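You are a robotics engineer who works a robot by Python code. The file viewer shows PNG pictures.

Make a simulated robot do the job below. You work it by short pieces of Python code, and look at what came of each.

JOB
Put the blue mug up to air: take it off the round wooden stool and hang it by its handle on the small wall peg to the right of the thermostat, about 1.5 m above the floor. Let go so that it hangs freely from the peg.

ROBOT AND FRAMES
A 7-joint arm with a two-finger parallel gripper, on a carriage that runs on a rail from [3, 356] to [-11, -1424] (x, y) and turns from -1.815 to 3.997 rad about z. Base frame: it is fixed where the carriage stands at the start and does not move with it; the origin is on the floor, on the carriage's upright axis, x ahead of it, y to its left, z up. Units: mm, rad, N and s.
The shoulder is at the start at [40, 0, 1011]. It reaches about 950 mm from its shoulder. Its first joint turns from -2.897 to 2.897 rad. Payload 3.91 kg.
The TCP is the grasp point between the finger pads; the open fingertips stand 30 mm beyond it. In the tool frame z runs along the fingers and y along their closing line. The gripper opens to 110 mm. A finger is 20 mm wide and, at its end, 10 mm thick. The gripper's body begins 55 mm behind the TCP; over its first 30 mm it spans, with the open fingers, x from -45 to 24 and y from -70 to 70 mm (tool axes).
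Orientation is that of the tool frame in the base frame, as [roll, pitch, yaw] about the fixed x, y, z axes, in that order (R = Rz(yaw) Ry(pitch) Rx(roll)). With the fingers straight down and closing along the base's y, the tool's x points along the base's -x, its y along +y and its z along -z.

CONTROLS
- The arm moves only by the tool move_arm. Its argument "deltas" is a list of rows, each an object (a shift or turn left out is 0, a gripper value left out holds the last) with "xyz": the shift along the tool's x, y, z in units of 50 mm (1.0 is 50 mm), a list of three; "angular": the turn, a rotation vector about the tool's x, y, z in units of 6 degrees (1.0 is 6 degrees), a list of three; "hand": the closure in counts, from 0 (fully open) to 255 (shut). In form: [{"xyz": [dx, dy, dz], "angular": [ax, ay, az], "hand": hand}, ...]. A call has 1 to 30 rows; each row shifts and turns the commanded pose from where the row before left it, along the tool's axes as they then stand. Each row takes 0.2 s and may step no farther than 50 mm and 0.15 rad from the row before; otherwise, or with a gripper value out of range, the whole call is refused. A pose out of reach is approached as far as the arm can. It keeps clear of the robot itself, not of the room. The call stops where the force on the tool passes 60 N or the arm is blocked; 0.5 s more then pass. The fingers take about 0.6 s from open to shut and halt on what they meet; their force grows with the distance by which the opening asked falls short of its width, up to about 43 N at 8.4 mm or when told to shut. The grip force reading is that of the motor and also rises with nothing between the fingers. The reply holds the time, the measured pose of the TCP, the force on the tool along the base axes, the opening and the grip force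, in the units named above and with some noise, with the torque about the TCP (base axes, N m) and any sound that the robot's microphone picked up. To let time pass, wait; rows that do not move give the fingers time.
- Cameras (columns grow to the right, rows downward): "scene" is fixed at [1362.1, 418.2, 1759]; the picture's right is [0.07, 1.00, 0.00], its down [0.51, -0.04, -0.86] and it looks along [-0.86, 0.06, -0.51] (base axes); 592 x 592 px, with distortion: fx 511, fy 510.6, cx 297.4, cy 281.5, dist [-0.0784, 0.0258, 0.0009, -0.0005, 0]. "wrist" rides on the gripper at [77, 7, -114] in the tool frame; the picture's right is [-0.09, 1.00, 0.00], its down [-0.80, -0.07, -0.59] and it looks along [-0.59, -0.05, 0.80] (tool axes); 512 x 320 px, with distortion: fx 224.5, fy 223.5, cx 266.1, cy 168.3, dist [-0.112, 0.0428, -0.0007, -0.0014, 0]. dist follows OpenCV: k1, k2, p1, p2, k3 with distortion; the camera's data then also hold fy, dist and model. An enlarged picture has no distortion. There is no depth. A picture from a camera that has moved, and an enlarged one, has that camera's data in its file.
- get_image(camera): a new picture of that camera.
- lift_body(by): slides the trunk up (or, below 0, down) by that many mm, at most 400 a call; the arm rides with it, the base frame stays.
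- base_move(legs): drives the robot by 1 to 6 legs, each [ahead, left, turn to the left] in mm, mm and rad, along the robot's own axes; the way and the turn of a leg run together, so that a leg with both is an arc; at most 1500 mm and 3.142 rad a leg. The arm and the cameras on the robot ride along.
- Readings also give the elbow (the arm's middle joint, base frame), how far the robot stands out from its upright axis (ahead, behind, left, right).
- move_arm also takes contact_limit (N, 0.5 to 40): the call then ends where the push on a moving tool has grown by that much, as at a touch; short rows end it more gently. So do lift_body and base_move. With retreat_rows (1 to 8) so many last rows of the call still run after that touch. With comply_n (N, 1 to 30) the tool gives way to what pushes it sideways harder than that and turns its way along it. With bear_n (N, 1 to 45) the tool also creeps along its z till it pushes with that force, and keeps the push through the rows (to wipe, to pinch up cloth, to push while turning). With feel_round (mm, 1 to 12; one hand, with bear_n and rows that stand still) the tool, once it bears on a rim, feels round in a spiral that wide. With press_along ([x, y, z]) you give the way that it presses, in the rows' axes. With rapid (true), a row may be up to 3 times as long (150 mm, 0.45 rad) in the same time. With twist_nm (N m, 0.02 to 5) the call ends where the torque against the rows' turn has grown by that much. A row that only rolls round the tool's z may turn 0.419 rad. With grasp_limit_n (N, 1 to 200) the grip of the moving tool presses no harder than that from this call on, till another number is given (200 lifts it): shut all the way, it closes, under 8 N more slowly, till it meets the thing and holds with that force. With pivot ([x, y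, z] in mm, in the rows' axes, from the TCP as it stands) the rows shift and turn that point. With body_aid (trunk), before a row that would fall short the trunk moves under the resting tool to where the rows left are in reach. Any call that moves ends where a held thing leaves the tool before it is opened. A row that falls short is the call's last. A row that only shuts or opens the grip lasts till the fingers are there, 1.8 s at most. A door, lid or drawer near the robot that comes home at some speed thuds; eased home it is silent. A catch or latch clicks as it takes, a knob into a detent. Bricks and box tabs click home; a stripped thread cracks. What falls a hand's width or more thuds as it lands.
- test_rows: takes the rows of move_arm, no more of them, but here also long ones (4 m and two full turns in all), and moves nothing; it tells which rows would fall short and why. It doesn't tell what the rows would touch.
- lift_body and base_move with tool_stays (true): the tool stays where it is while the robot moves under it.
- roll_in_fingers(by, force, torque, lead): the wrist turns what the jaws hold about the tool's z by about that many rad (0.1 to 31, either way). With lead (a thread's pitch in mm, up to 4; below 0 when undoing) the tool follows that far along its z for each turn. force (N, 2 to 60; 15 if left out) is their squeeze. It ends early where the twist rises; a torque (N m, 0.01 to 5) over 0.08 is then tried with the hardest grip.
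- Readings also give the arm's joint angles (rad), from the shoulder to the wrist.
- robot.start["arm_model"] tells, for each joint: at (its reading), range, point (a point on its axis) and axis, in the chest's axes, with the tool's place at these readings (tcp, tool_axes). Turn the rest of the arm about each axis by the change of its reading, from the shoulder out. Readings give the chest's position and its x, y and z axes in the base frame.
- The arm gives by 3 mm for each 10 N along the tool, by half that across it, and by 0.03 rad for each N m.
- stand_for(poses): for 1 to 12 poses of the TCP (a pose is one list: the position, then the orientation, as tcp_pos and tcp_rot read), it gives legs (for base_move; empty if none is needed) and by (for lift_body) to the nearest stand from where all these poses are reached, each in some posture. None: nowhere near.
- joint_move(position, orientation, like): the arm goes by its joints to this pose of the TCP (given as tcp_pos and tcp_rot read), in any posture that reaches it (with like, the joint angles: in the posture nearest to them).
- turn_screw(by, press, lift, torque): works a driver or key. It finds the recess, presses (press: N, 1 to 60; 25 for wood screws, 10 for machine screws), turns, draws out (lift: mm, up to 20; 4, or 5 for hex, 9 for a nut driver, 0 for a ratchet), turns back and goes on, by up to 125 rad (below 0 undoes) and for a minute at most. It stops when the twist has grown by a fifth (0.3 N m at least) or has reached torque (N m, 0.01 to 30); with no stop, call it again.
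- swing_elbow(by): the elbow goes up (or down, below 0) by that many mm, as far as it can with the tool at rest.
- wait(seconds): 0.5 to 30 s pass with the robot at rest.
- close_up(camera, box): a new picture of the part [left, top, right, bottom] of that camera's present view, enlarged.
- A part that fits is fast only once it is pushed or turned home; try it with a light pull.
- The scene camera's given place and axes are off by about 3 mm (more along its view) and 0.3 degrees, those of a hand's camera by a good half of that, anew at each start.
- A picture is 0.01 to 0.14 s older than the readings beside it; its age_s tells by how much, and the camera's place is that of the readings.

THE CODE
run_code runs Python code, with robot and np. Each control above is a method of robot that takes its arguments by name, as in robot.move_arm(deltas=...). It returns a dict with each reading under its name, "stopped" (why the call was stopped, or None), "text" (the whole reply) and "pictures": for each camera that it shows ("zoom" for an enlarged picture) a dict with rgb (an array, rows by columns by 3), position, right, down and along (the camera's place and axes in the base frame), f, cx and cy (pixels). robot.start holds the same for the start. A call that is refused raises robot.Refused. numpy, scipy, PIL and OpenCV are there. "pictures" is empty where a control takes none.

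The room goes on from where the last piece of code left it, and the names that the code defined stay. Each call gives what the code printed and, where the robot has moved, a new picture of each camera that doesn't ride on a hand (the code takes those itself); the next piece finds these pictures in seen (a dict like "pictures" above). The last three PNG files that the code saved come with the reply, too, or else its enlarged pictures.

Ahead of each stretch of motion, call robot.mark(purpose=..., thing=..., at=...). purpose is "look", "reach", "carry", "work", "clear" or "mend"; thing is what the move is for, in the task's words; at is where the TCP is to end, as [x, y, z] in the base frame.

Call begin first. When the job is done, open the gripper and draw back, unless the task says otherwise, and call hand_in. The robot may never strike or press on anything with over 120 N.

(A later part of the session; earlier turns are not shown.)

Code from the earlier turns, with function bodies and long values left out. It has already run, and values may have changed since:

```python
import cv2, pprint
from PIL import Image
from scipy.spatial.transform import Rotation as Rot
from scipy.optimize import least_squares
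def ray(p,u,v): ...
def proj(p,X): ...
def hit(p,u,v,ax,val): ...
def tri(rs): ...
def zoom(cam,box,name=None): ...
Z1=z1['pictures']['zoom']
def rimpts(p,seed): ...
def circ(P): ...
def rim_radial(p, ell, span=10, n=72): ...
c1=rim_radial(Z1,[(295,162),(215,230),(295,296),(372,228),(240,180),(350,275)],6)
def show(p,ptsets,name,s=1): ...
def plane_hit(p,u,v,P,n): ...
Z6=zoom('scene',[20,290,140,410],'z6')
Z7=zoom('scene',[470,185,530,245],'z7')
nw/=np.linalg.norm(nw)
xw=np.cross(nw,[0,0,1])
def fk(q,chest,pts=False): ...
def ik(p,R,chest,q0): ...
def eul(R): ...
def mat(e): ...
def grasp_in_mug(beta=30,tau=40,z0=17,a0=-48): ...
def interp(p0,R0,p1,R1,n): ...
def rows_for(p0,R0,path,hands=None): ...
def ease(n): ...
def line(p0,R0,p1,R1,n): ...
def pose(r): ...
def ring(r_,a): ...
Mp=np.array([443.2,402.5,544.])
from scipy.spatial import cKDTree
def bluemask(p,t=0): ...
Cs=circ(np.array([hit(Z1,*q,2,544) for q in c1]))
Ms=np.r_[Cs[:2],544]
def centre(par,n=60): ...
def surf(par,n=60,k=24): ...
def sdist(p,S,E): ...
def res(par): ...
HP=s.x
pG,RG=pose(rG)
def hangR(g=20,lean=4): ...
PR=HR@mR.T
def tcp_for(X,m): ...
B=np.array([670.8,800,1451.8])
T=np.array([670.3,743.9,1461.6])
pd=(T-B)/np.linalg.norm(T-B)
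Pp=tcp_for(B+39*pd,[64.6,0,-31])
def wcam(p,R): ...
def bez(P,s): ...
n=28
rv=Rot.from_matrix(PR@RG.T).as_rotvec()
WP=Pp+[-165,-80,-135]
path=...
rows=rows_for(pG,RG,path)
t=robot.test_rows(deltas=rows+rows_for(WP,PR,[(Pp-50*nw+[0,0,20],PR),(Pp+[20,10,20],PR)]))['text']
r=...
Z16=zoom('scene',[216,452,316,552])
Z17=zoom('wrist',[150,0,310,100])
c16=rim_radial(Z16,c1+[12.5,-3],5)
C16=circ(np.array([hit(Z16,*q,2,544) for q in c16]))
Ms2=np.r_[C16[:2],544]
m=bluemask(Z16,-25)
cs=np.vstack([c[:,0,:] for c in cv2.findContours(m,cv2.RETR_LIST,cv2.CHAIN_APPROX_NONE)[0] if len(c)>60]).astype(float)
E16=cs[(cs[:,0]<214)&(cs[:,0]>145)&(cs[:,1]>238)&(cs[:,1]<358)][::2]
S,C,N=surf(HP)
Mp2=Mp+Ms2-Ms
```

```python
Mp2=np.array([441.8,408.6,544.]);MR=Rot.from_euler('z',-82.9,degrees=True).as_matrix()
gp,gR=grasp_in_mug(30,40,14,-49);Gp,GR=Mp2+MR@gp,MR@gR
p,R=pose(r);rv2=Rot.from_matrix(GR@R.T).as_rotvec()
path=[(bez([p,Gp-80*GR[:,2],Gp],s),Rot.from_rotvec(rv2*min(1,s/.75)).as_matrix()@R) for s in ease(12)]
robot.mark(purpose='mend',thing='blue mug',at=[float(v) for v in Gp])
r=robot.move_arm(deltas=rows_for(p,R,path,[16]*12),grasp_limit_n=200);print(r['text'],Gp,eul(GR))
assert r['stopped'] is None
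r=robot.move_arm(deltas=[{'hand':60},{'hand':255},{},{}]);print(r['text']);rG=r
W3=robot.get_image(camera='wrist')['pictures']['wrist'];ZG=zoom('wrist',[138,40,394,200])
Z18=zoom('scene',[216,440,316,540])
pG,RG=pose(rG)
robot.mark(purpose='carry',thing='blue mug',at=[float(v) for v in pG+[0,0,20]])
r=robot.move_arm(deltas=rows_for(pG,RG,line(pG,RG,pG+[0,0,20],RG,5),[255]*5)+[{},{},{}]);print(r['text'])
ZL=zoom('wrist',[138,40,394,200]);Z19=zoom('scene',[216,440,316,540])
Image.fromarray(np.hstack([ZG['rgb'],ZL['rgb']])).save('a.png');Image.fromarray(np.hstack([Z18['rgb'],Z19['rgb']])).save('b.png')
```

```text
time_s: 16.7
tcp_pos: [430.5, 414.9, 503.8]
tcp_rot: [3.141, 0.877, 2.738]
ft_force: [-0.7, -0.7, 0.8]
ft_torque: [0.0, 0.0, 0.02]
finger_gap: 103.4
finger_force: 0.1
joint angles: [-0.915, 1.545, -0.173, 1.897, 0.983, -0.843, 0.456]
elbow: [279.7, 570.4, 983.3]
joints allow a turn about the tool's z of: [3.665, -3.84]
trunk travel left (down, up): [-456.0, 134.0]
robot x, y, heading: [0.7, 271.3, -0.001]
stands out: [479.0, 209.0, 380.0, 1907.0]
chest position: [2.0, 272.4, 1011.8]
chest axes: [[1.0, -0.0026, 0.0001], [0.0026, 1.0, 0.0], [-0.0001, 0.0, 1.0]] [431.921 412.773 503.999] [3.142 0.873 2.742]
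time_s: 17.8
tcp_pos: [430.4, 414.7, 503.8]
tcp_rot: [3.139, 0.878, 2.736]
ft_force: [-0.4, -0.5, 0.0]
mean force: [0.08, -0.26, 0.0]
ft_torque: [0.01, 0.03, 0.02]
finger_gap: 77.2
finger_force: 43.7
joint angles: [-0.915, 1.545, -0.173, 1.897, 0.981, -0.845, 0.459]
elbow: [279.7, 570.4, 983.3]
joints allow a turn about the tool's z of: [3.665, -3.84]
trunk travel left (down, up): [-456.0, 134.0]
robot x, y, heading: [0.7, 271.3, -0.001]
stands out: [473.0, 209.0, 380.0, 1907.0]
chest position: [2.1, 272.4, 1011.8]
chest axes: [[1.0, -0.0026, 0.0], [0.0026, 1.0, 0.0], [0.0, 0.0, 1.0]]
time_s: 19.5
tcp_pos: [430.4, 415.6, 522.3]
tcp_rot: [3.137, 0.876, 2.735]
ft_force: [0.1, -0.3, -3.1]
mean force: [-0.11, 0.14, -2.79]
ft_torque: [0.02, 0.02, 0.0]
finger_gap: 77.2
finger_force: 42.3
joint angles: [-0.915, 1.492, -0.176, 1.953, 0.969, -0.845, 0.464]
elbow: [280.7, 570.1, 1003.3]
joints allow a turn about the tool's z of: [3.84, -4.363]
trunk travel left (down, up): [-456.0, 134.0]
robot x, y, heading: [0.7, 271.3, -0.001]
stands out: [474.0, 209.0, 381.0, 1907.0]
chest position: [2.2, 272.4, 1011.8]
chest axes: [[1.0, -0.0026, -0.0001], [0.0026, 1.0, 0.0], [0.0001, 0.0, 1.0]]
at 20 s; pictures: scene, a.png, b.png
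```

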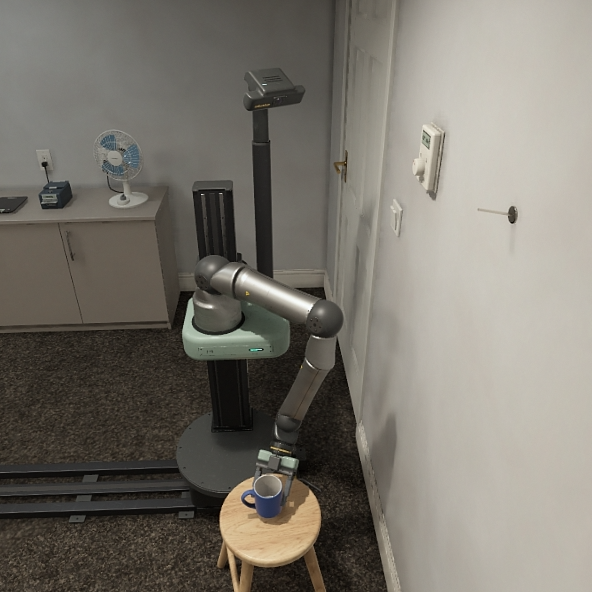

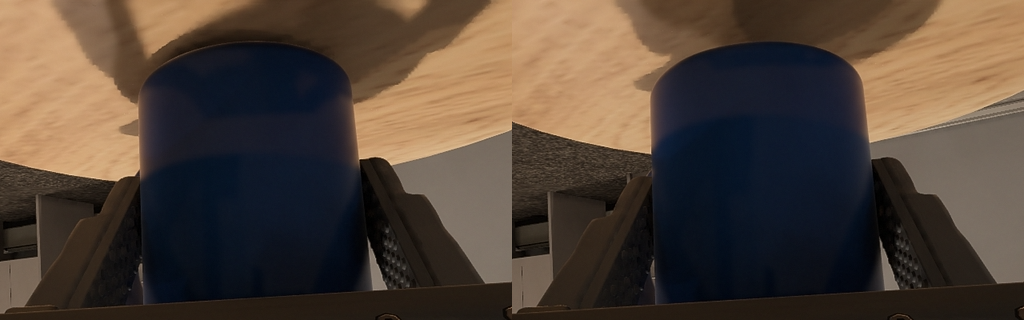

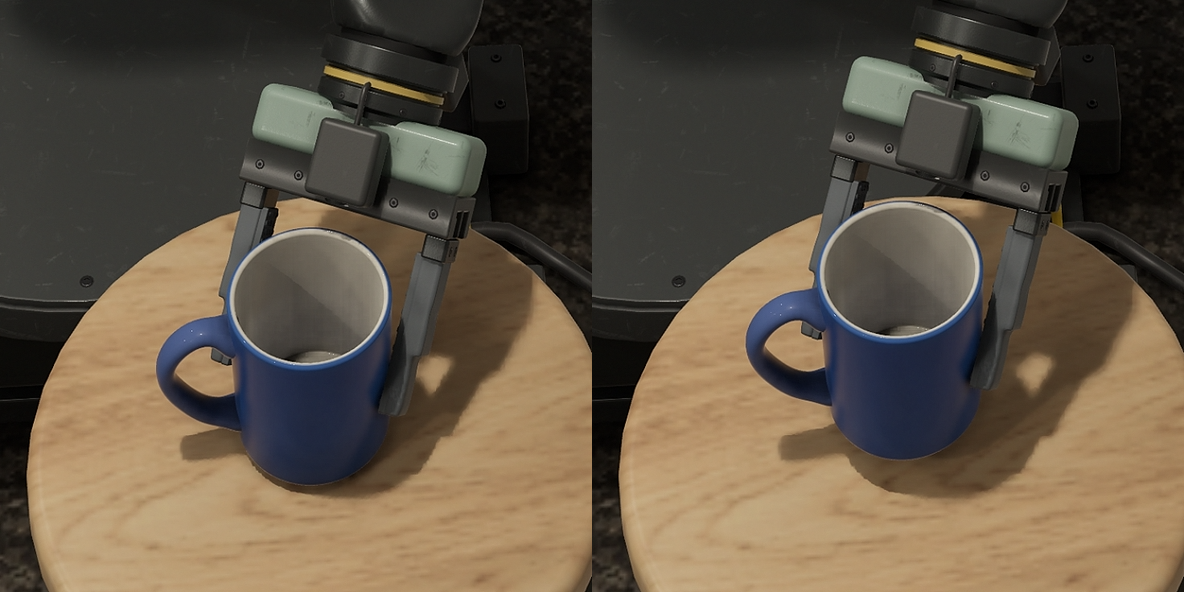

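```python
c18=rim_radial(Z18,proj(Z18,Ms2+ring(38,0)),6);C18=circ(np.array([hit(Z18,*q,2,544) for q in c18]));print(C18[:2]-C16[:2])
mp=RG.T@(Mp2+np.r_[C18[:2]-C16[:2],0]-pG);mR=RG.T@MR;print('mug in tool',mp);mp[1]=0
HR=hangR(20,4);PR=HR@mR.T;Pp=tcp_for(B+39*pd,[64.6,0,-31]);WP=Pp+[-165,-80,-135]
p,R=pose(r);rv=Rot.from_matrix(PR@R.T).as_rotvec();pA,RA=p,R
def carry(s): return bez([pA,pA+[0,0,220],WP-[60,60,200],WP],s),Rot.from_rotvec(rv*np.clip((s-.02)/.98,0,1)).as_matrix()@RA
robot.mark(purpose='carry',thing='blue mug',at=[float(v) for v in WP])
r=robot.move_arm(deltas=rows_for(p,R,[carry(s) for s in 0.12*ease(7)],[255]*7));print(r['text'])
ZM=zoom('wrist',[138,40,394,200])
def bottom_edge(Z):
    m=bluemask(Z,0);return [int(np.argmax(m[:,c])) for c in (170,200,245,290,320)]
print(bottom_edge(ZG),bottom_edge(ZL),bottom_edge(ZM))
Image.fromarray(np.hstack([ZL['rgb'],ZM['rgb']])).save('a.png');Z20=zoom('scene',[216,420,316,520],'z20')
```

```text
[0.514 1.498]
mug in tool [-39.084   0.513 -15.854]
time_s: 21.4
tcp_pos: [430.0, 422.6, 606.5]
tcp_rot: [-3.042, 0.994, 2.955]
ft_force: [0.2, -0.4, -3.1]
ft_torque: [0.05, 0.05, 0.0]
finger_gap: 77.2
finger_force: 42.8
joint angles: [-1.012, 1.344, -0.23, 2.143, 0.946, -0.949, 0.424]
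elbow: [248.2, 587.2, 1060.7]
joints allow a turn about the tool's z of: [4.014, -3.491]
trunk travel left (down, up): [-456.0, 134.0]
robot x, y, heading: [0.7, 271.3, -0.001]
stands out: [470.0, 209.0, 400.0, 1907.0]
chest position: [2.2, 272.4, 1011.7]
chest axes: [[1.0, -0.0026, -0.0001], [0.0026, 1.0, 0.0], [0.0001, 0.0, 1.0]]
[64, 53, 44, 46, 55] [63, 51, 43, 45, 55] [63, 51, 43, 46, 55]
at 21 s; pictures: scene, a.png, z20.png
```

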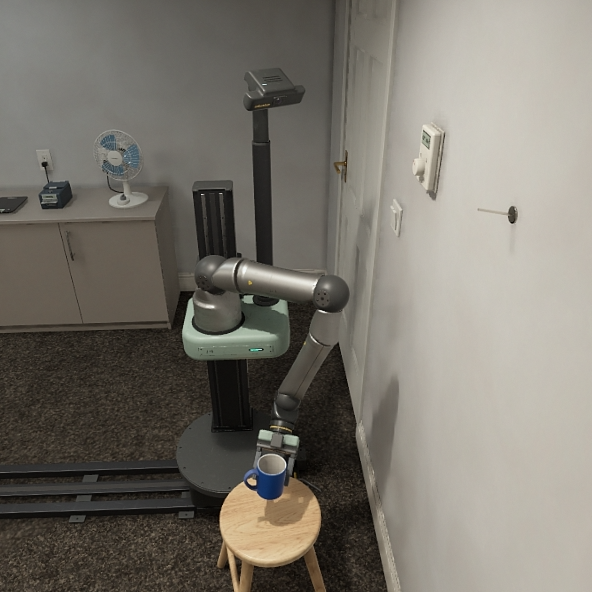

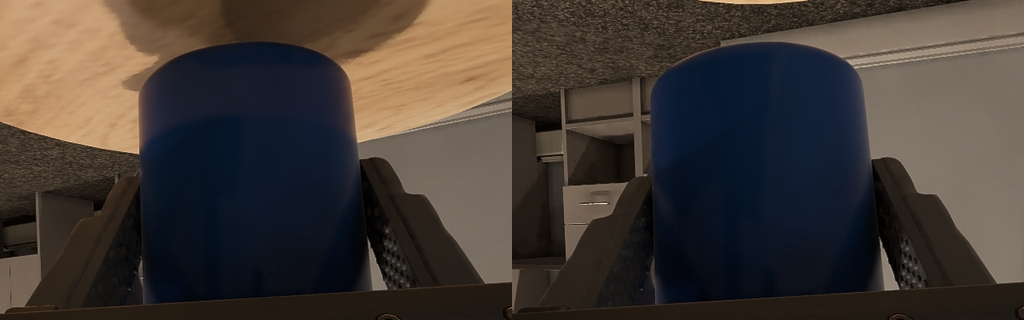

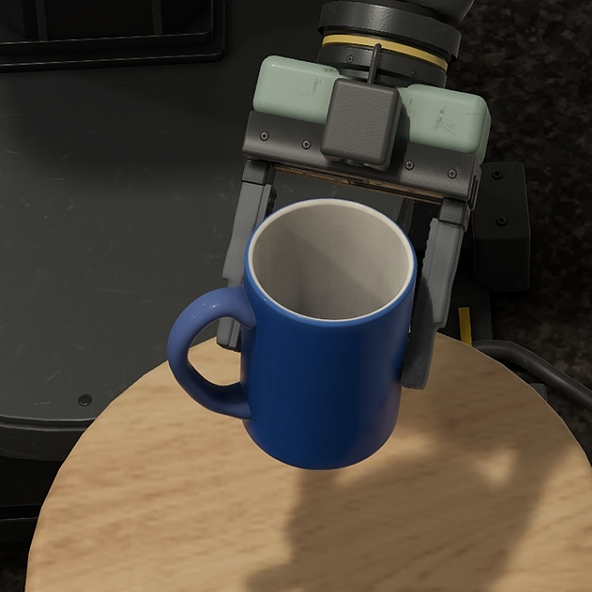

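```python
p,R=carry(0.12)
rows=rows_for(p,R,[carry(s) for s in 0.12+0.88*ease(30)],[255]*30)
t=robot.test_rows(deltas=rows)['text'];print(t)
assert 'every row' in t
robot.mark(purpose='carry',thing='blue mug',at=[float(v) for v in WP])
r=robot.move_arm(deltas=rows);print(r['text'],WP,eul(PR));rW=r
W4=robot.get_image(camera='wrist')['pictures']['wrist'];show(W4,[proj(W4,np.array([B,T]))],'w4',2)
u,v=proj(W4,(B+T)/2)[0];Z15=zoom('wrist',[u-40,v-25,u+40,v+25]);show(Z15,[proj(Z15,np.array([B,T]))],'z15',2)
print(bottom_edge(zoom('wrist',[138,40,394,200])))
```

```text
every row is in reach
time_s: 27.9
tcp_pos: [491.2, 665.2, 1255.3]
tcp_rot: [-1.462, 0.556, -0.77]
ft_force: [0.0, -0.3, -2.4]
ft_torque: [-0.03, 0.02, -0.01]
finger_gap: 77.2
finger_force: 43.2
joint angles: [-1.52, 0.105, -0.857, 2.037, -0.119, -0.639, -0.831]
elbow: [75.4, 336.0, 1385.4]
joints allow a turn about the tool's z of: [3.84, -2.269]
trunk travel left (down, up): [-456.0, 134.0]
robot x, y, heading: [0.7, 271.3, -0.001]
stands out: [530.0, 209.0, 442.0, 1907.0]
chest position: [2.1, 272.5, 1011.8]
chest axes: [[1.0, -0.0026, 0.0], [0.0026, 1.0, -0.0001], [0.0, 0.0001, 1.0]] [ 489.666  665.86  1254.506] [-1.455  0.554 -0.774]
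[60, 49, 42, 45, 55]
at 28 s; pictures: scene, w4.png, z15.png
```

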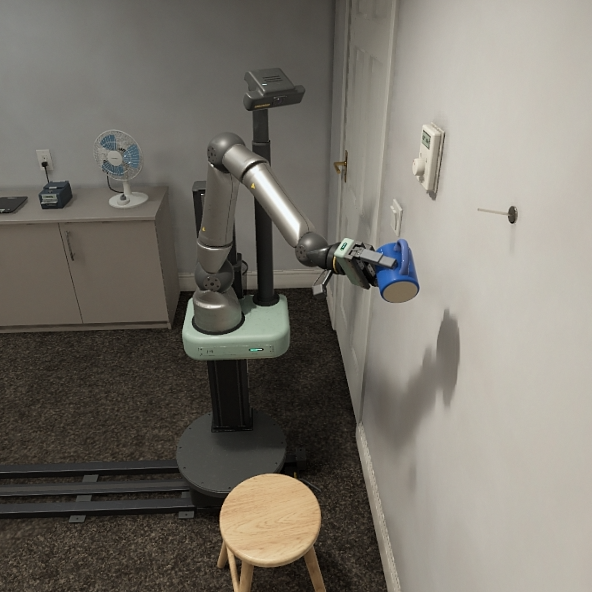

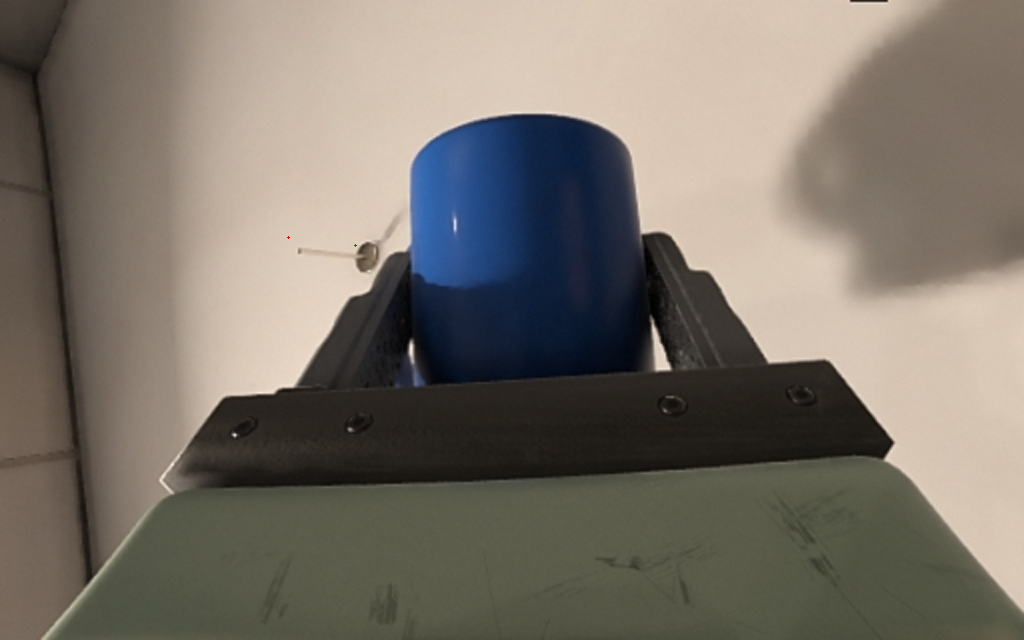

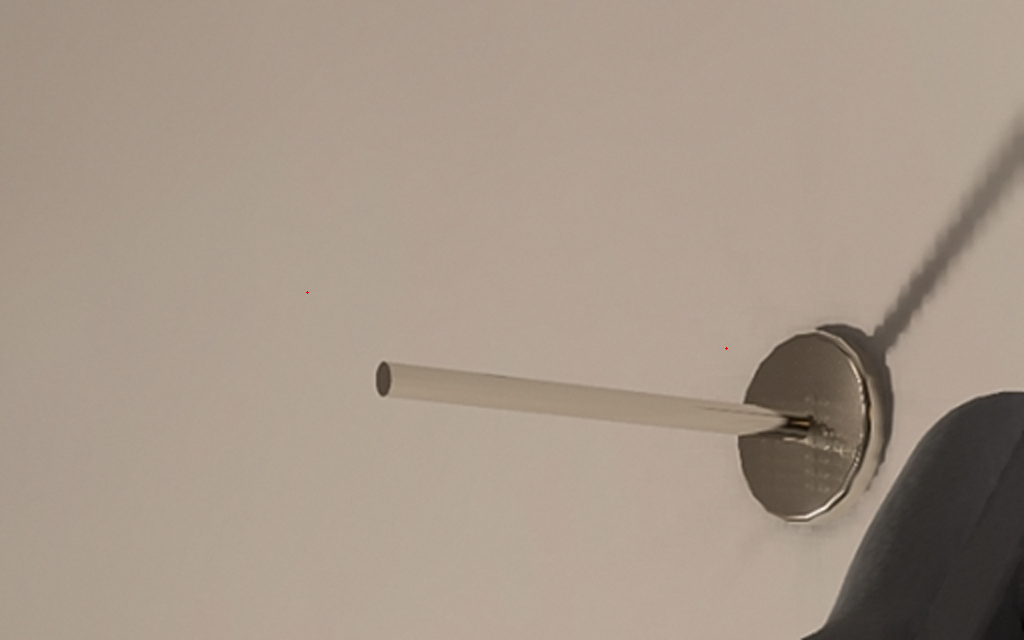

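```python
tw=np.array([384,379])/2-.25;bw=np.array([802,426])/2-.25
T1=tri([ray(Z7,79,245),ray(Z15,*tw)]);B1=tri([ray(Z7,409,293),ray(Z15,*bw)]);print(T1,B1,T1[0]-B1[0],np.linalg.norm(T1[0]-B1[0]))
pW,RW=pose(rW)
def mugw(p,R,X): return (np.asarray(X,float).reshape(-1,3)@mR.T+mp)@R.T+p
def fing(p,R,g=38.6): return np.array([[x,s*y,30] for s in(-1,1) for y in (g,g+10) for x in(-10,10)])@R.T+p
Z21=zoom('scene',[335,220,435,320])
show(Z21,[proj(Z21,mugw(pW,RW,S[::4])),proj(Z21,mugw(pW,RW,np.vstack([ring(39.8,-2),ring(37.3,-92)]))),proj(Z21,fing(pW,RW))],'a',2)
print([robot.get_image(camera='wrist')['pictures']['wrist']['position'] for i in range(4)],Z15['position'])
```

```text
(array([ 657.094,  749.348, 1457.064]), [1.19, 1.19]) (array([ 657.664,  806.502, 1447.171]), [1.19, 1.19]) [ -0.57  -57.154   9.892] 58.00617670387642
[array([ 450.9,  547.1, 1198.4]), array([ 450.9,  547.1, 1198.4]), array([ 450.9,  547.1, 1198.4]), array([ 450.9,  547.1, 1198.4])] [ 450.9  547.1 1198.4]
at 28 s; pictures: a.png
```

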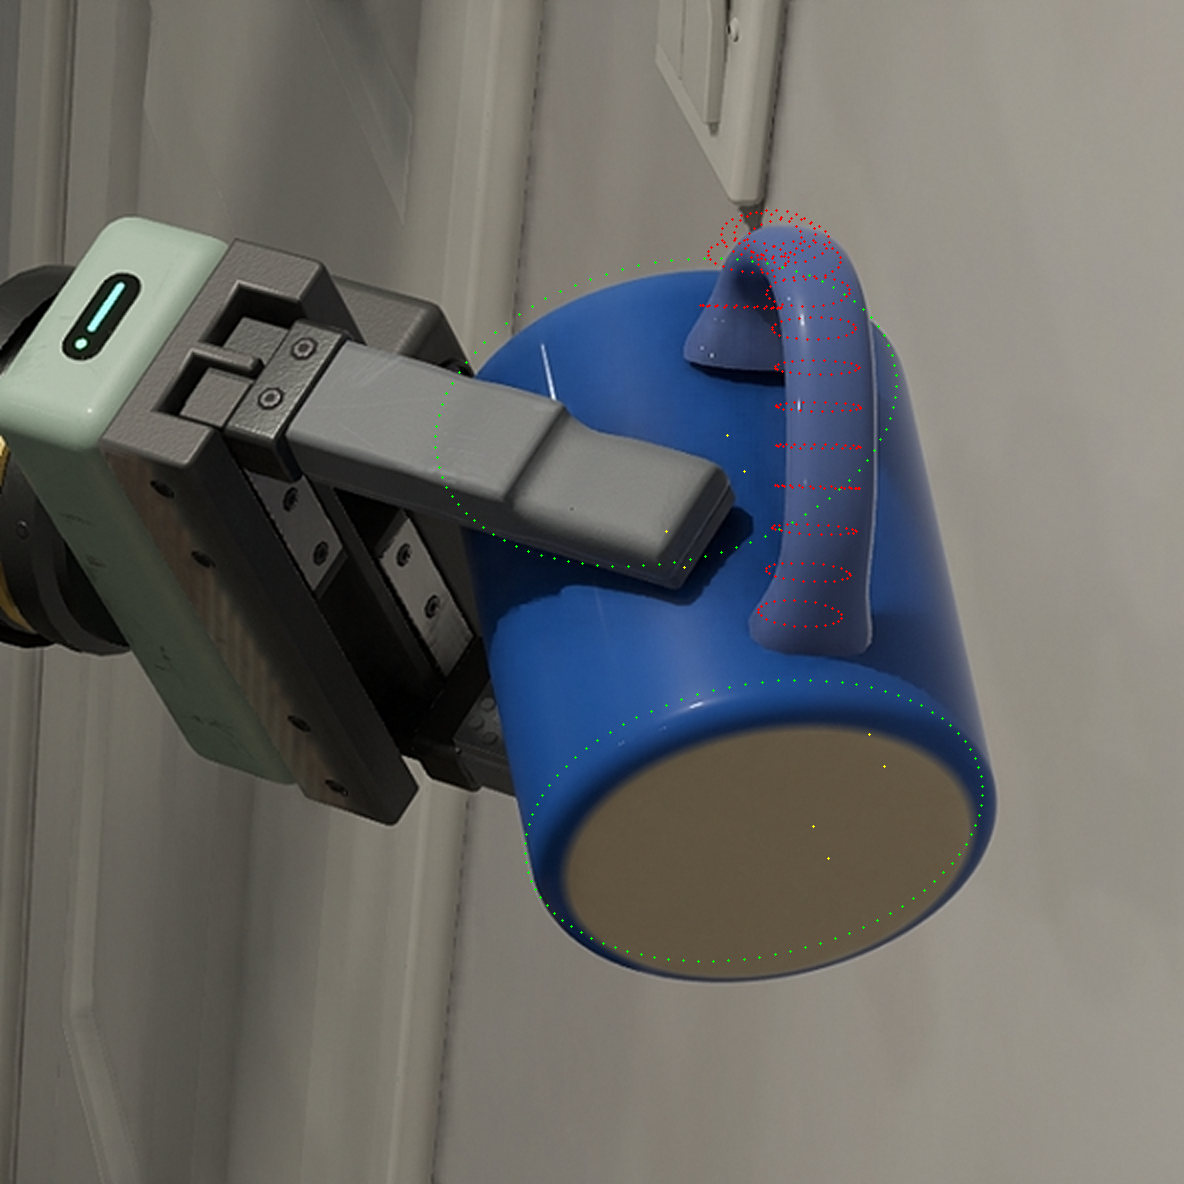

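```python
def cor(p,x):
    c=dict(p);Rr=Rot.from_rotvec(x[:3]).as_matrix();c['position']=p['position']+x[3:6]
    for k in('right','down','along'): c[k]=Rr@p[k]
    return c
Xm=mugw(pW,RW,[40,0,-45])[0]
obs=[(Z1,Mp,proj(Z1,Ms)[0],2.5),(Z21,Xm,proj(Z21,Xm)[0]+[6,8.5],3),(Z6,np.array([475.5,-60,970.5]),np.array([180,488.5]),4),(Z6,np.array([475.5,60,970.5]),np.array([442,476.5]),4)]
def f(x):
    o=[(proj(cor(p,x),X)[0]-uv)/sg for p,X,uv,sg in obs];Tt,Bb=x[6:9],x[9:12]
    o+=[(proj(cor(Z7,x),Tt)[0]-[79,245])/2,(proj(cor(Z7,x),Bb)[0]-[409,293])/2,(proj(cor(Z15,x[12:]),Tt)[0]-tw)/1,(proj(cor(Z15,x[12:]),Bb)[0]-bw)/1]
    return np.concatenate(o+[x[:3]/0.0052,x[3:6]/3.5,x[12:15]/0.003,x[15:18]/1.5])
s=least_squares(f,np.r_[np.zeros(6),T1[0],B1[0],np.zeros(6)],x_scale='jac');XC=s.x[:6];T,B=s.x[6:9],s.x[9:12];print(s.x,s.fun)
print('sd',np.sqrt(np.diag(np.linalg.inv(s.jac.T@s.jac)))[6:9])
pd=(T-B)/np.linalg.norm(T-B);L=np.linalg.norm(T-B);print(pd,L)
# clearance of peg to finger / handle / body for insertion points
def boxd(X,lo,hi): return np.linalg.norm(np.maximum(0,np.maximum(np.array(lo)-X,X-np.array(hi))),axis=1).min()
peg=B+np.linspace(0,L,60)[:,None]*pd
for m_ in ([54,0,-37],[56,0,-37],[57,0,-36],[59,0,-35],[64.6,0,-31]):
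  for sdep in (L,38):
    P=tcp_for(B+sdep*pd,m_);Xt=(peg-P)@PR;Xm_=(Xt-mp)@mR
    out=[]
    for g_ in (38.6,45):
        out.append(min(boxd(Xt,[-10,-g_-10,0],[10,-g_,30]),boxd(Xt,[-10,-g_-15,-55],[10,-g_,0]))-2.1)
    print(m_,round(sdep),'finger',np.round(out,1),'handle',round(cKDTree(S.reshape(-1,3)).query(Xm_)[0].min()-2.1,1),'body',round(np.linalg.norm(Xm_[:,:2],axis=1).min()-39-2.1,1),
      'wall: finger open',round(((B+3*nw-fing(P,PR,45))@nw).min(),1),'mug',round(((B+3*nw-mugw(P,PR,ring(40,-2)))@nw).min(),1))
print('plate thickness',plane_hit(cor(Z7,XC),429,207,B,xw)-B,plane_hit(cor(Z7,XC),415,209,B,xw)-B)
```

```text
[   0.006    0.005    0.      -1.706   -2.924   -4.1    655.393  748.147
 1458.224  655.881  805.261 1448.509    0.001   -0.001    0.      -0.341
   -0.109    0.532] [ 1.789 -0.617 -0.969  0.822 -0.722 -0.373 -0.782 -0.344 -0.072 -0.138
  0.092  0.23   0.075 -0.093 -0.131  0.173  1.198  0.985  0.033 -0.488
 -0.835 -1.172  0.275 -0.253  0.13  -0.227 -0.073  0.355]
sd [1.96  1.163 1.312]
[-0.008 -0.986  0.168] 57.9367701938979
[54, 0, -37] 58 finger [15.9 15.9] handle 11.9 body 12.7 wall: finger open 24.5 mug 22.9
[54, 0, -37] 38 finger [10.4  6.8] handle 11.8 body 12.7 wall: finger open 4.9 mug 3.2
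[56, 0, -37] 58 finger [16.6 16.6] handle 9.9 body 14.7 wall: finger open 24.6 mug 23.0
[56, 0, -37] 38 finger [12.   8.1] handle 9.8 body 14.7 wall: finger open 5.0 mug 3.3
[57, 0, -36] 58 finger [17.7 17.7] handle 8.8 body 15.7 wall: finger open 24.7 mug 23.1
[57, 0, -36] 38 finger [13.4  9.5] handle 8.7 body 15.7 wall: finger open 5.1 mug 3.4
[59, 0, -35] 58 finger [19.2 19.1] handle 6.7 body 17.6 wall: finger open 24.9 mug 23.2
[59, 0, -35] 38 finger [15.6 11.6] handle 6.6 body 17.6 wall: finger open 5.2 mug 3.6
[64.6, 0, -31] 58 finger [25. 24.] handle 0.2 body 23.2 wall: finger open 25.3 mug 23.7
[64.6, 0, -31] 38 finger [22.5 18.4] handle 0.1 body 23.2 wall: finger open 5.7 mug 4.0
plate thickness [-0.001 -0.093 15.058] [-0.019 -2.355 14.76 ]
at 28 s; pictures: none, as the robot has not moved
```

```python
SO=tcp_for(B+(L+20)*pd,[56,0,-36]);p,R=pose(r);rv3=Rot.from_matrix(PR@R.T).as_rotvec()
path=[(bez([p,SO+25*pd-[10,0,10],SO],s),Rot.from_rotvec(rv3*s).as_matrix()@R) for s in ease(13)]
robot.mark(purpose='carry',thing='blue mug',at=[float(v) for v in SO])
r=robot.move_arm(deltas=rows_for(p,R,path,[255]*13));print(r['text'],SO,eul(PR));rS=r
def look(name,box=[430,170,550,290]):
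    p,R=pose(r);Z=cor(zoom('scene',box),XC)
    show(Z,[proj(Z,mugw(p,R,S[::5])),proj(Z,mugw(p,R,np.vstack([ring(39.8,-2),ring(37.3,-92)]))),proj(Z,fing(p,R)),proj(Z,B+np.linspace(0,L+20,14)[:,None]*pd)],name,2);return Z
Z22=look('a')
W5=robot.get_image(camera='wrist')['pictures']['wrist'];show(W5,[proj(W5,np.array([B,T]))],'w5',2)
def peg_in_mug():
    p,R=pose(r);b=((B-p)@R-mp)@mR;d=pd@R@mR;s=-b[1]/d[1];return b+s*d,s
print(peg_in_mug(),bottom_edge(zoom('wrist',[138,40,394,200])))
```

```text
time_s: 30.9
tcp_pos: [637.2, 715.4, 1402.2]
tcp_rot: [-1.452, 0.555, -0.775]
ft_force: [0.2, 0.3, -2.7]
ft_torque: [-0.07, 0.05, 0.04]
finger_gap: 77.2
finger_force: 43.2
joint angles: [-0.958, 0.422, -0.538, 1.203, -1.005, -0.293, 0.218]
elbow: [163.6, 414.0, 1344.4]
joints allow a turn about the tool's z of: [6.283, -4.538]
trunk travel left (down, up): [-456.0, 134.0]
robot x, y, heading: [0.7, 271.3, -0.001]
stands out: [675.0, 209.0, 491.0, 1907.0]
chest position: [2.3, 272.5, 1011.5]
chest axes: [[1.0, -0.0026, -0.0002], [0.0026, 1.0, -0.0001], [0.0002, 0.0001, 1.0]] [ 637.681  713.405 1402.341] [-1.455  0.554 -0.774]
(array([ 55.974,   0.   , -36.595]), np.float64(76.13144075019856)) [60, 49, 42, 45, 55]
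at 31 s; pictures: scene, a.png, w5.png
```

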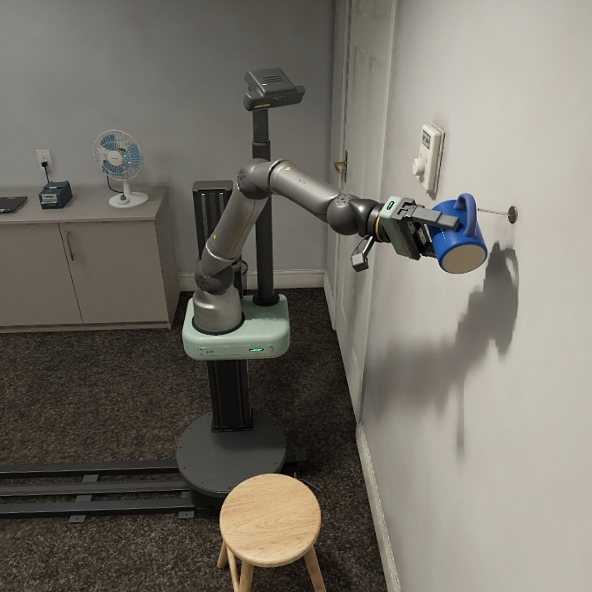

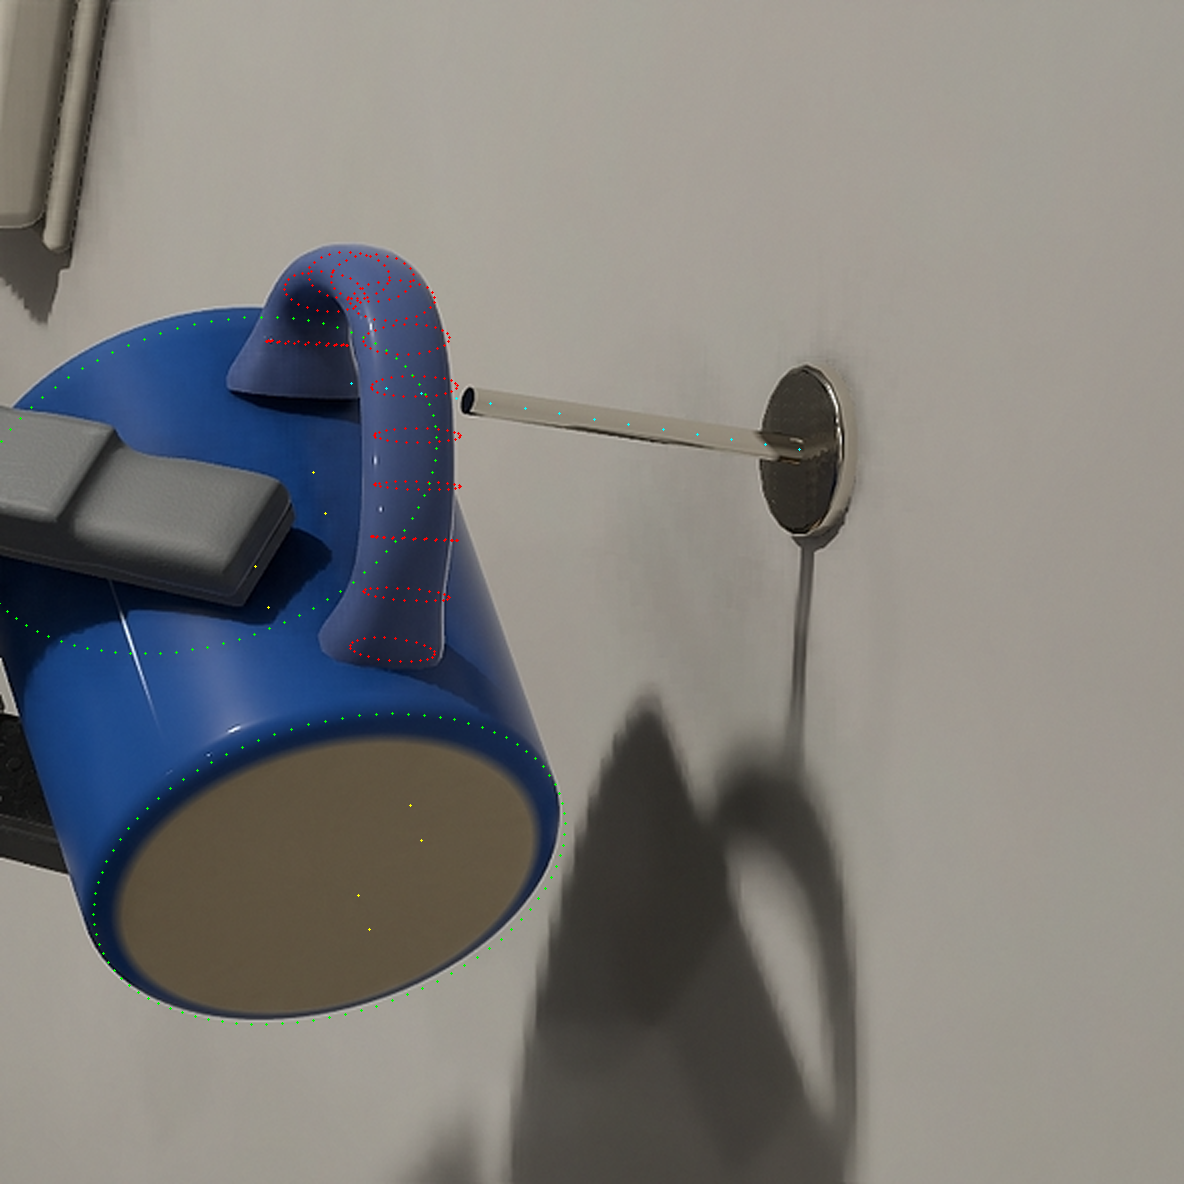

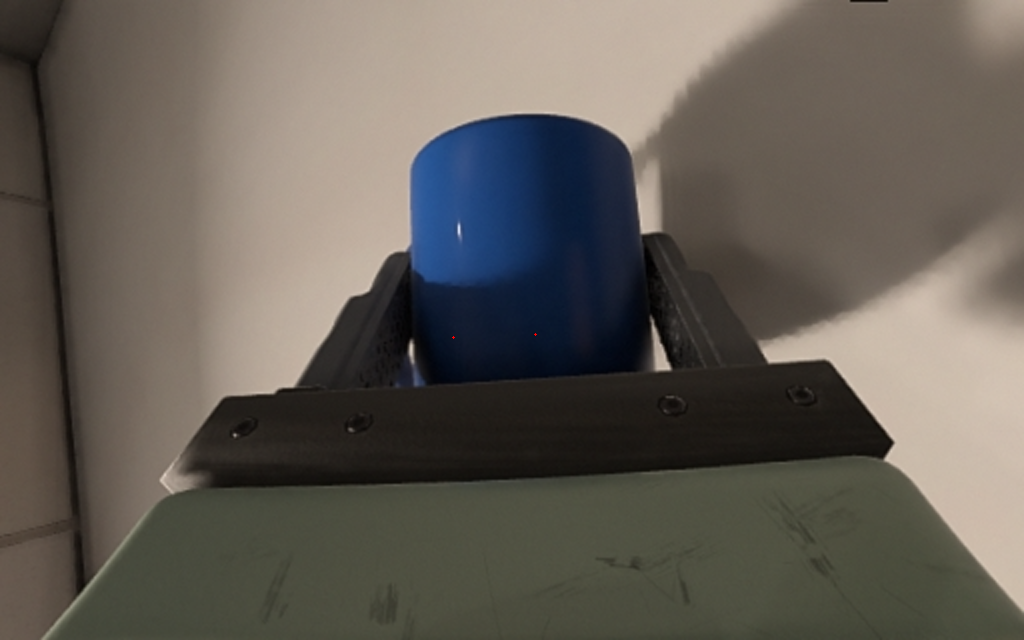

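```python
p,R=pose(r);IN=tcp_for(B+39*pd,[58,0,-34.5])
robot.mark(purpose='carry',thing='blue mug',at=[float(v) for v in IN])
r=robot.move_arm(deltas=rows_for(p,R,interp(p,R,IN,PR,8),[255]*8),contact_limit=4);print(r['text'],IN)
Z23=look('a',[445,175,545,275]);print(peg_in_mug(),bottom_edge(zoom('wrist',[138,40,394,200])))
```

```text
time_s: 33.1
tcp_pos: [639.2, 751.1, 1393.2]
tcp_rot: [-1.454, 0.555, -0.775]
ft_force: [-1.0, -0.3, -2.9]
ft_torque: [-0.08, 0.01, 0.0]
finger_gap: 77.2
finger_force: 42.6
joint angles: [-0.977, 0.496, -0.534, 1.119, -0.986, -0.25, 0.232]
elbow: [177.8, 435.2, 1329.8]
joints allow a turn about the tool's z of: [6.283, -4.538]
trunk travel left (down, up): [-456.0, 134.0]
robot x, y, heading: [0.7, 271.3, -0.001]
stands out: [677.0, 209.0, 528.0, 1907.0]
chest position: [2.3, 272.5, 1012.0]
chest axes: [[1.0, -0.0026, -0.0002], [0.0026, 1.0, -0.0002], [0.0002, 0.0002, 1.0]] [ 638.733  751.616 1393.425]
(array([ 58.122,   0.   , -33.953]), np.float64(39.60486823523604)) [60, 49, 42, 45, 54]
at 33 s; pictures: scene, a.png
```

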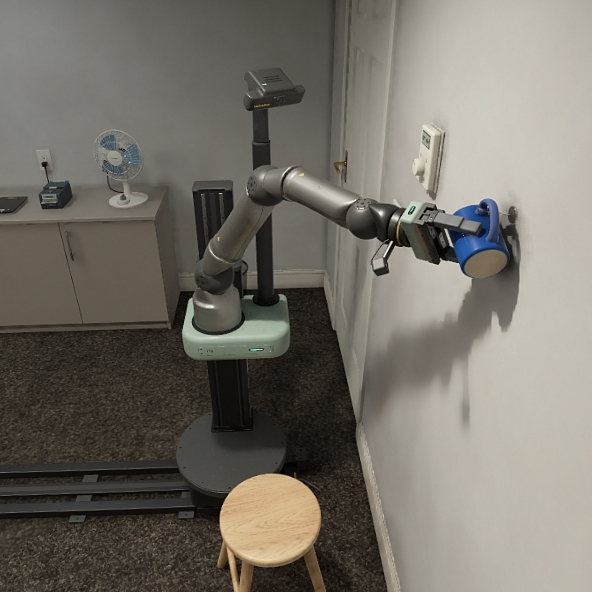

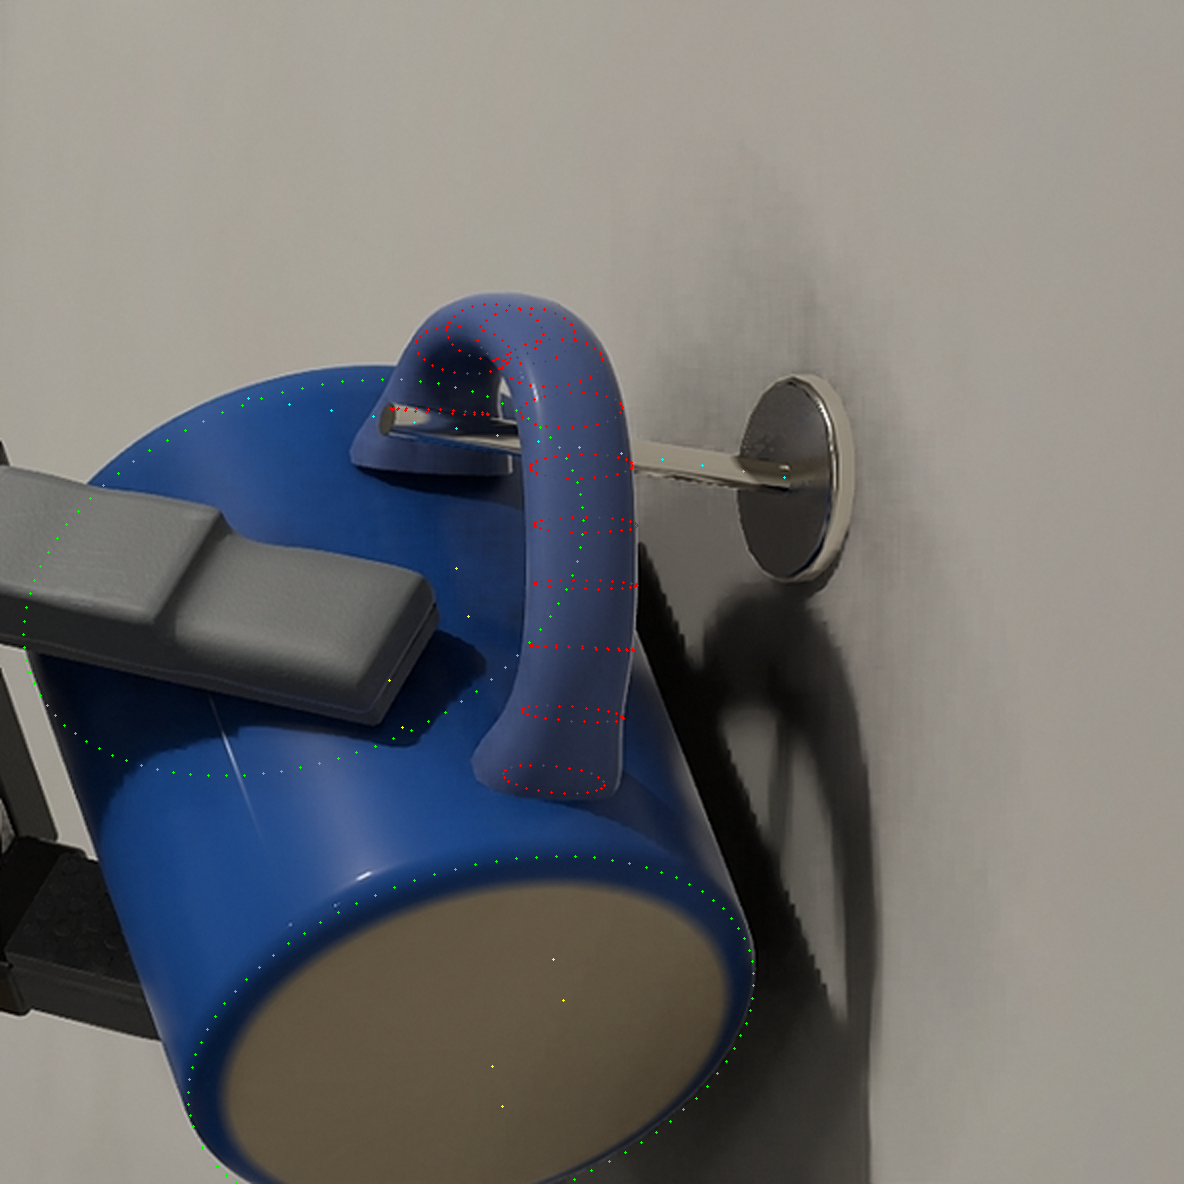

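```python
p,R=pose(r);DN=p+[1.5,0.3,-11]
robot.mark(purpose='carry',thing='blue mug',at=[float(v) for v in p+[1,0,-8]])
path=[(p+(DN-p)*d/11,R) for d in (2,4,5,5.75,6.5,7.25,8,8.75,9.5,10.25,11)]
r=robot.move_arm(deltas=rows_for(p,R,path,[255]*len(path)),contact_limit=2);print(r['text'])
r=robot.wait(seconds=0.6);print(r['text'])
Z24=look('a',[445,180,545,280]);print(peg_in_mug(),bottom_edge(zoom('wrist',[138,40,394,200])))
```

```text
time_s: 34.9
tcp_pos: [639.3, 750.0, 1388.1]
tcp_rot: [-1.457, 0.555, -0.775]
ft_force: [-0.1, -0.5, -3.5]
ft_torque: [-0.02, 0.03, -0.01]
finger_gap: 77.2
finger_force: 43.0
joint angles: [-0.988, 0.499, -0.553, 1.133, -0.944, -0.264, 0.197]
elbow: [174.9, 438.9, 1330.9]
joints allow a turn about the tool's z of: [6.283, -4.538]
trunk travel left (down, up): [-457.0, 133.0]
robot x, y, heading: [0.7, 271.3, -0.001]
stands out: [678.0, 209.0, 528.0, 1907.0]
chest position: [2.2, 272.5, 1012.0]
chest axes: [[1.0, -0.0026, -0.0002], [0.0026, 1.0, -0.0001], [0.0002, 0.0001, 1.0]]
stopped in row 6: the force on the tool changed by as much as was asked; the commanded pose now lies on the row's line, as far along as the tool got
time_s: 35.5
tcp_pos: [639.3, 750.0, 1388.2]
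tcp_rot: [-1.457, 0.555, -0.775]
ft_force: [0.1, 0.6, -3.1]
mean force: [0.01, -0.18, -2.93]
ft_torque: [-0.03, 0.05, -0.03]
finger_gap: 77.2
finger_force: 42.8
joint angles: [-0.988, 0.499, -0.553, 1.133, -0.944, -0.264, 0.197]
elbow: [174.9, 438.9, 1330.9]
trunk travel left (down, up): [-457.0, 133.0]
robot x, y, heading: [0.7, 271.3, -0.001]
stands out: [678.0, 209.0, 528.0, 1907.0]
chest position: [2.2, 272.5, 1012.0]
chest axes: [[1.0, -0.0026, -0.0002], [0.0026, 1.0, -0.0001], [0.0002, 0.0001, 1.0]]
(array([ 62.912,   0.   , -31.995]), np.float64(40.20923120719056)) [60, 49, 42, 45, 54]
at 35 s; pictures: scene, a.png
```

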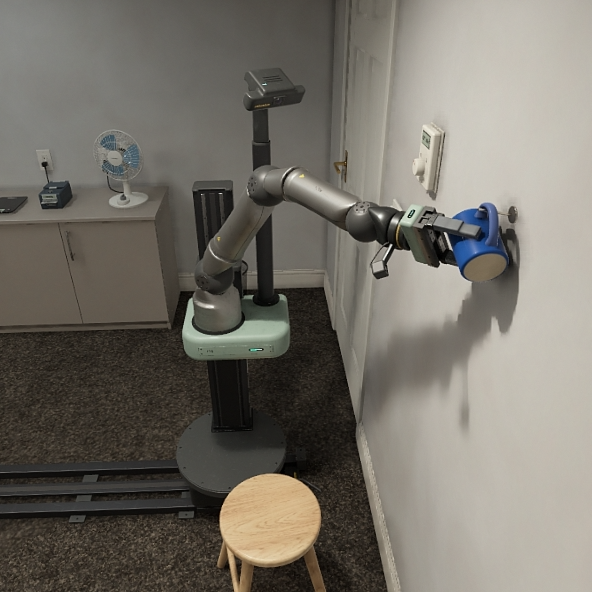

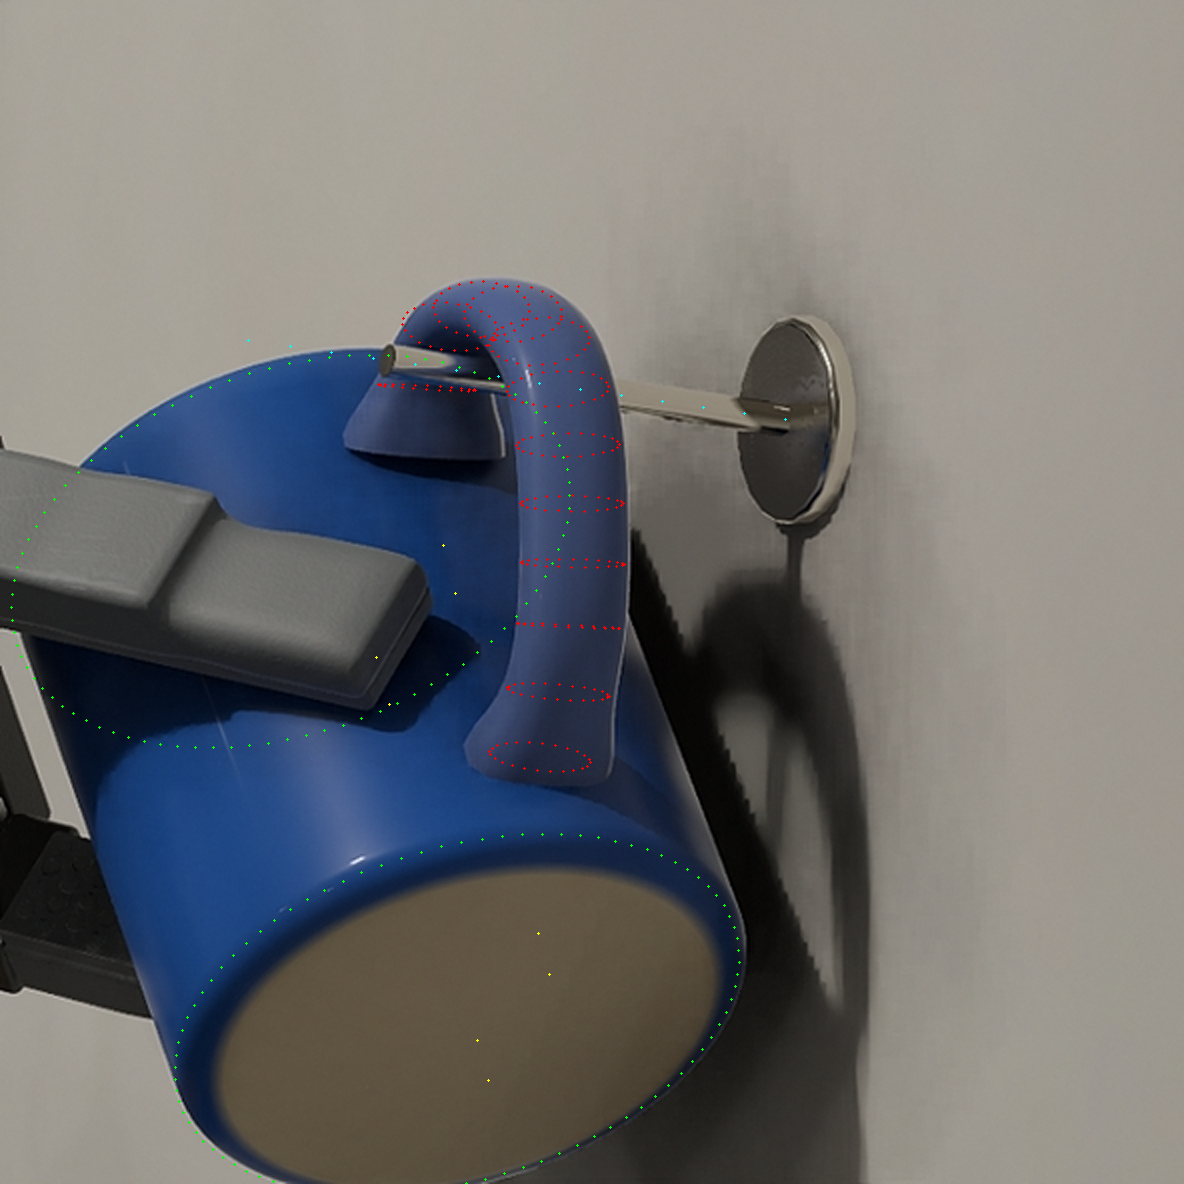

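```python
p,R=pose(r);DN=p+[0.3,0.6,-1.6]
robot.mark(purpose='carry',thing='blue mug',at=[float(v) for v in DN])
r=robot.move_arm(deltas=rows_for(p,R,interp(p,R,DN,R,3),[255]*3)+[{},{},{}],contact_limit=6);print(r['text'])
print(peg_in_mug(),bottom_edge(zoom('wrist',[138,40,394,200])))
```

```text
time_s: 37.2
tcp_pos: [639.5, 750.0, 1388.0]
tcp_rot: [-1.452, 0.554, -0.775]
ft_force: [1.1, -0.3, 1.8]
mean force: [1.29, 1.01, 3.13]
ft_torque: [0.01, 0.07, 0.01]
finger_gap: 77.2
finger_force: 42.6
joint angles: [-0.991, 0.501, -0.559, 1.133, -0.93, -0.265, 0.188]
elbow: [176.9, 435.3, 1328.5]
joints allow a turn about the tool's z of: [6.283, -4.538]
trunk travel left (down, up): [-457.0, 133.0]
robot x, y, heading: [0.7, 271.3, -0.001]
stands out: [678.0, 209.0, 528.0, 1907.0]
chest position: [2.1, 272.4, 1012.0]
chest axes: [[1.0, -0.0026, 0.0], [0.0026, 1.0, 0.0], [0.0, 0.0, 1.0]]
stopped in row 6: the force on the tool changed by as much as was asked; the commanded pose now lies on the row's line, as far along as the tool got
(array([ 63.042,   0.   , -31.953]), np.float64(40.40202588037538)) [60, 49, 42, 45, 54]
at 37 s; pictures: scene, 084_zoom.png
```

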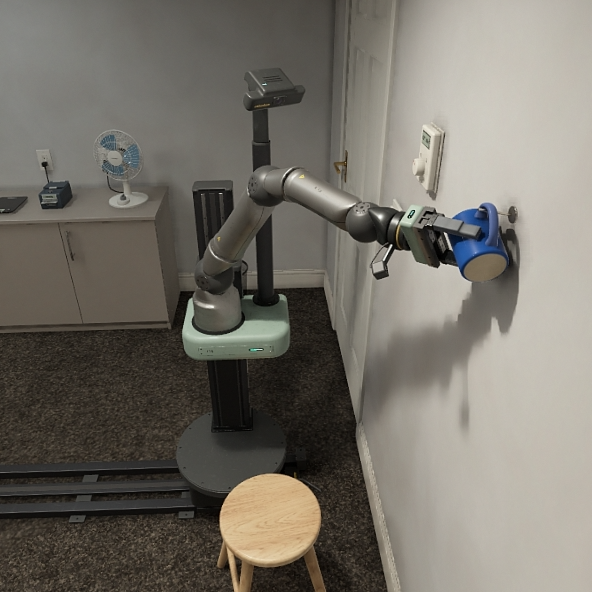

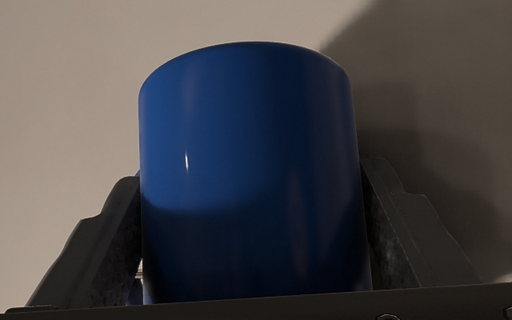

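```python
p,R=pose(r)
robot.mark(purpose='clear',thing='blue mug',at=[float(v) for v in p-130*R[:,2]])
r=robot.move_arm(deltas=[{'hand':76},{'hand':67},{'hand':58},{'hand':49},{},{}]);print(r['text'])
Z25=look('a',[430,175,550,295])
W6=robot.get_image(camera='wrist')['pictures']['wrist'];show(W6,[],'w6',2)
```

```text
time_s: 38.7
tcp_pos: [639.5, 750.1, 1387.9]
tcp_rot: [-1.452, 0.554, -0.775]
ft_force: [0.3, -0.7, -1.3]
mean force: [-0.06, 0.01, -0.1]
ft_torque: [-0.01, 0.03, 0.0]
finger_gap: 89.2
finger_force: 0.0
joint angles: [-0.991, 0.501, -0.559, 1.133, -0.929, -0.267, 0.187]
elbow: [176.9, 435.3, 1328.5]
joints allow a turn about the tool's z of: [6.283, -4.538]
trunk travel left (down, up): [-457.0, 133.0]
robot x, y, heading: [0.7, 271.3, -0.001]
stands out: [680.0, 209.0, 530.0, 1907.0]
chest position: [2.1, 272.4, 1012.0]
chest axes: [[1.0, -0.0026, 0.0], [0.0026, 1.0, 0.0], [0.0, 0.0, 1.0]]
at 39 s; pictures: scene, a.png, w6.png
```

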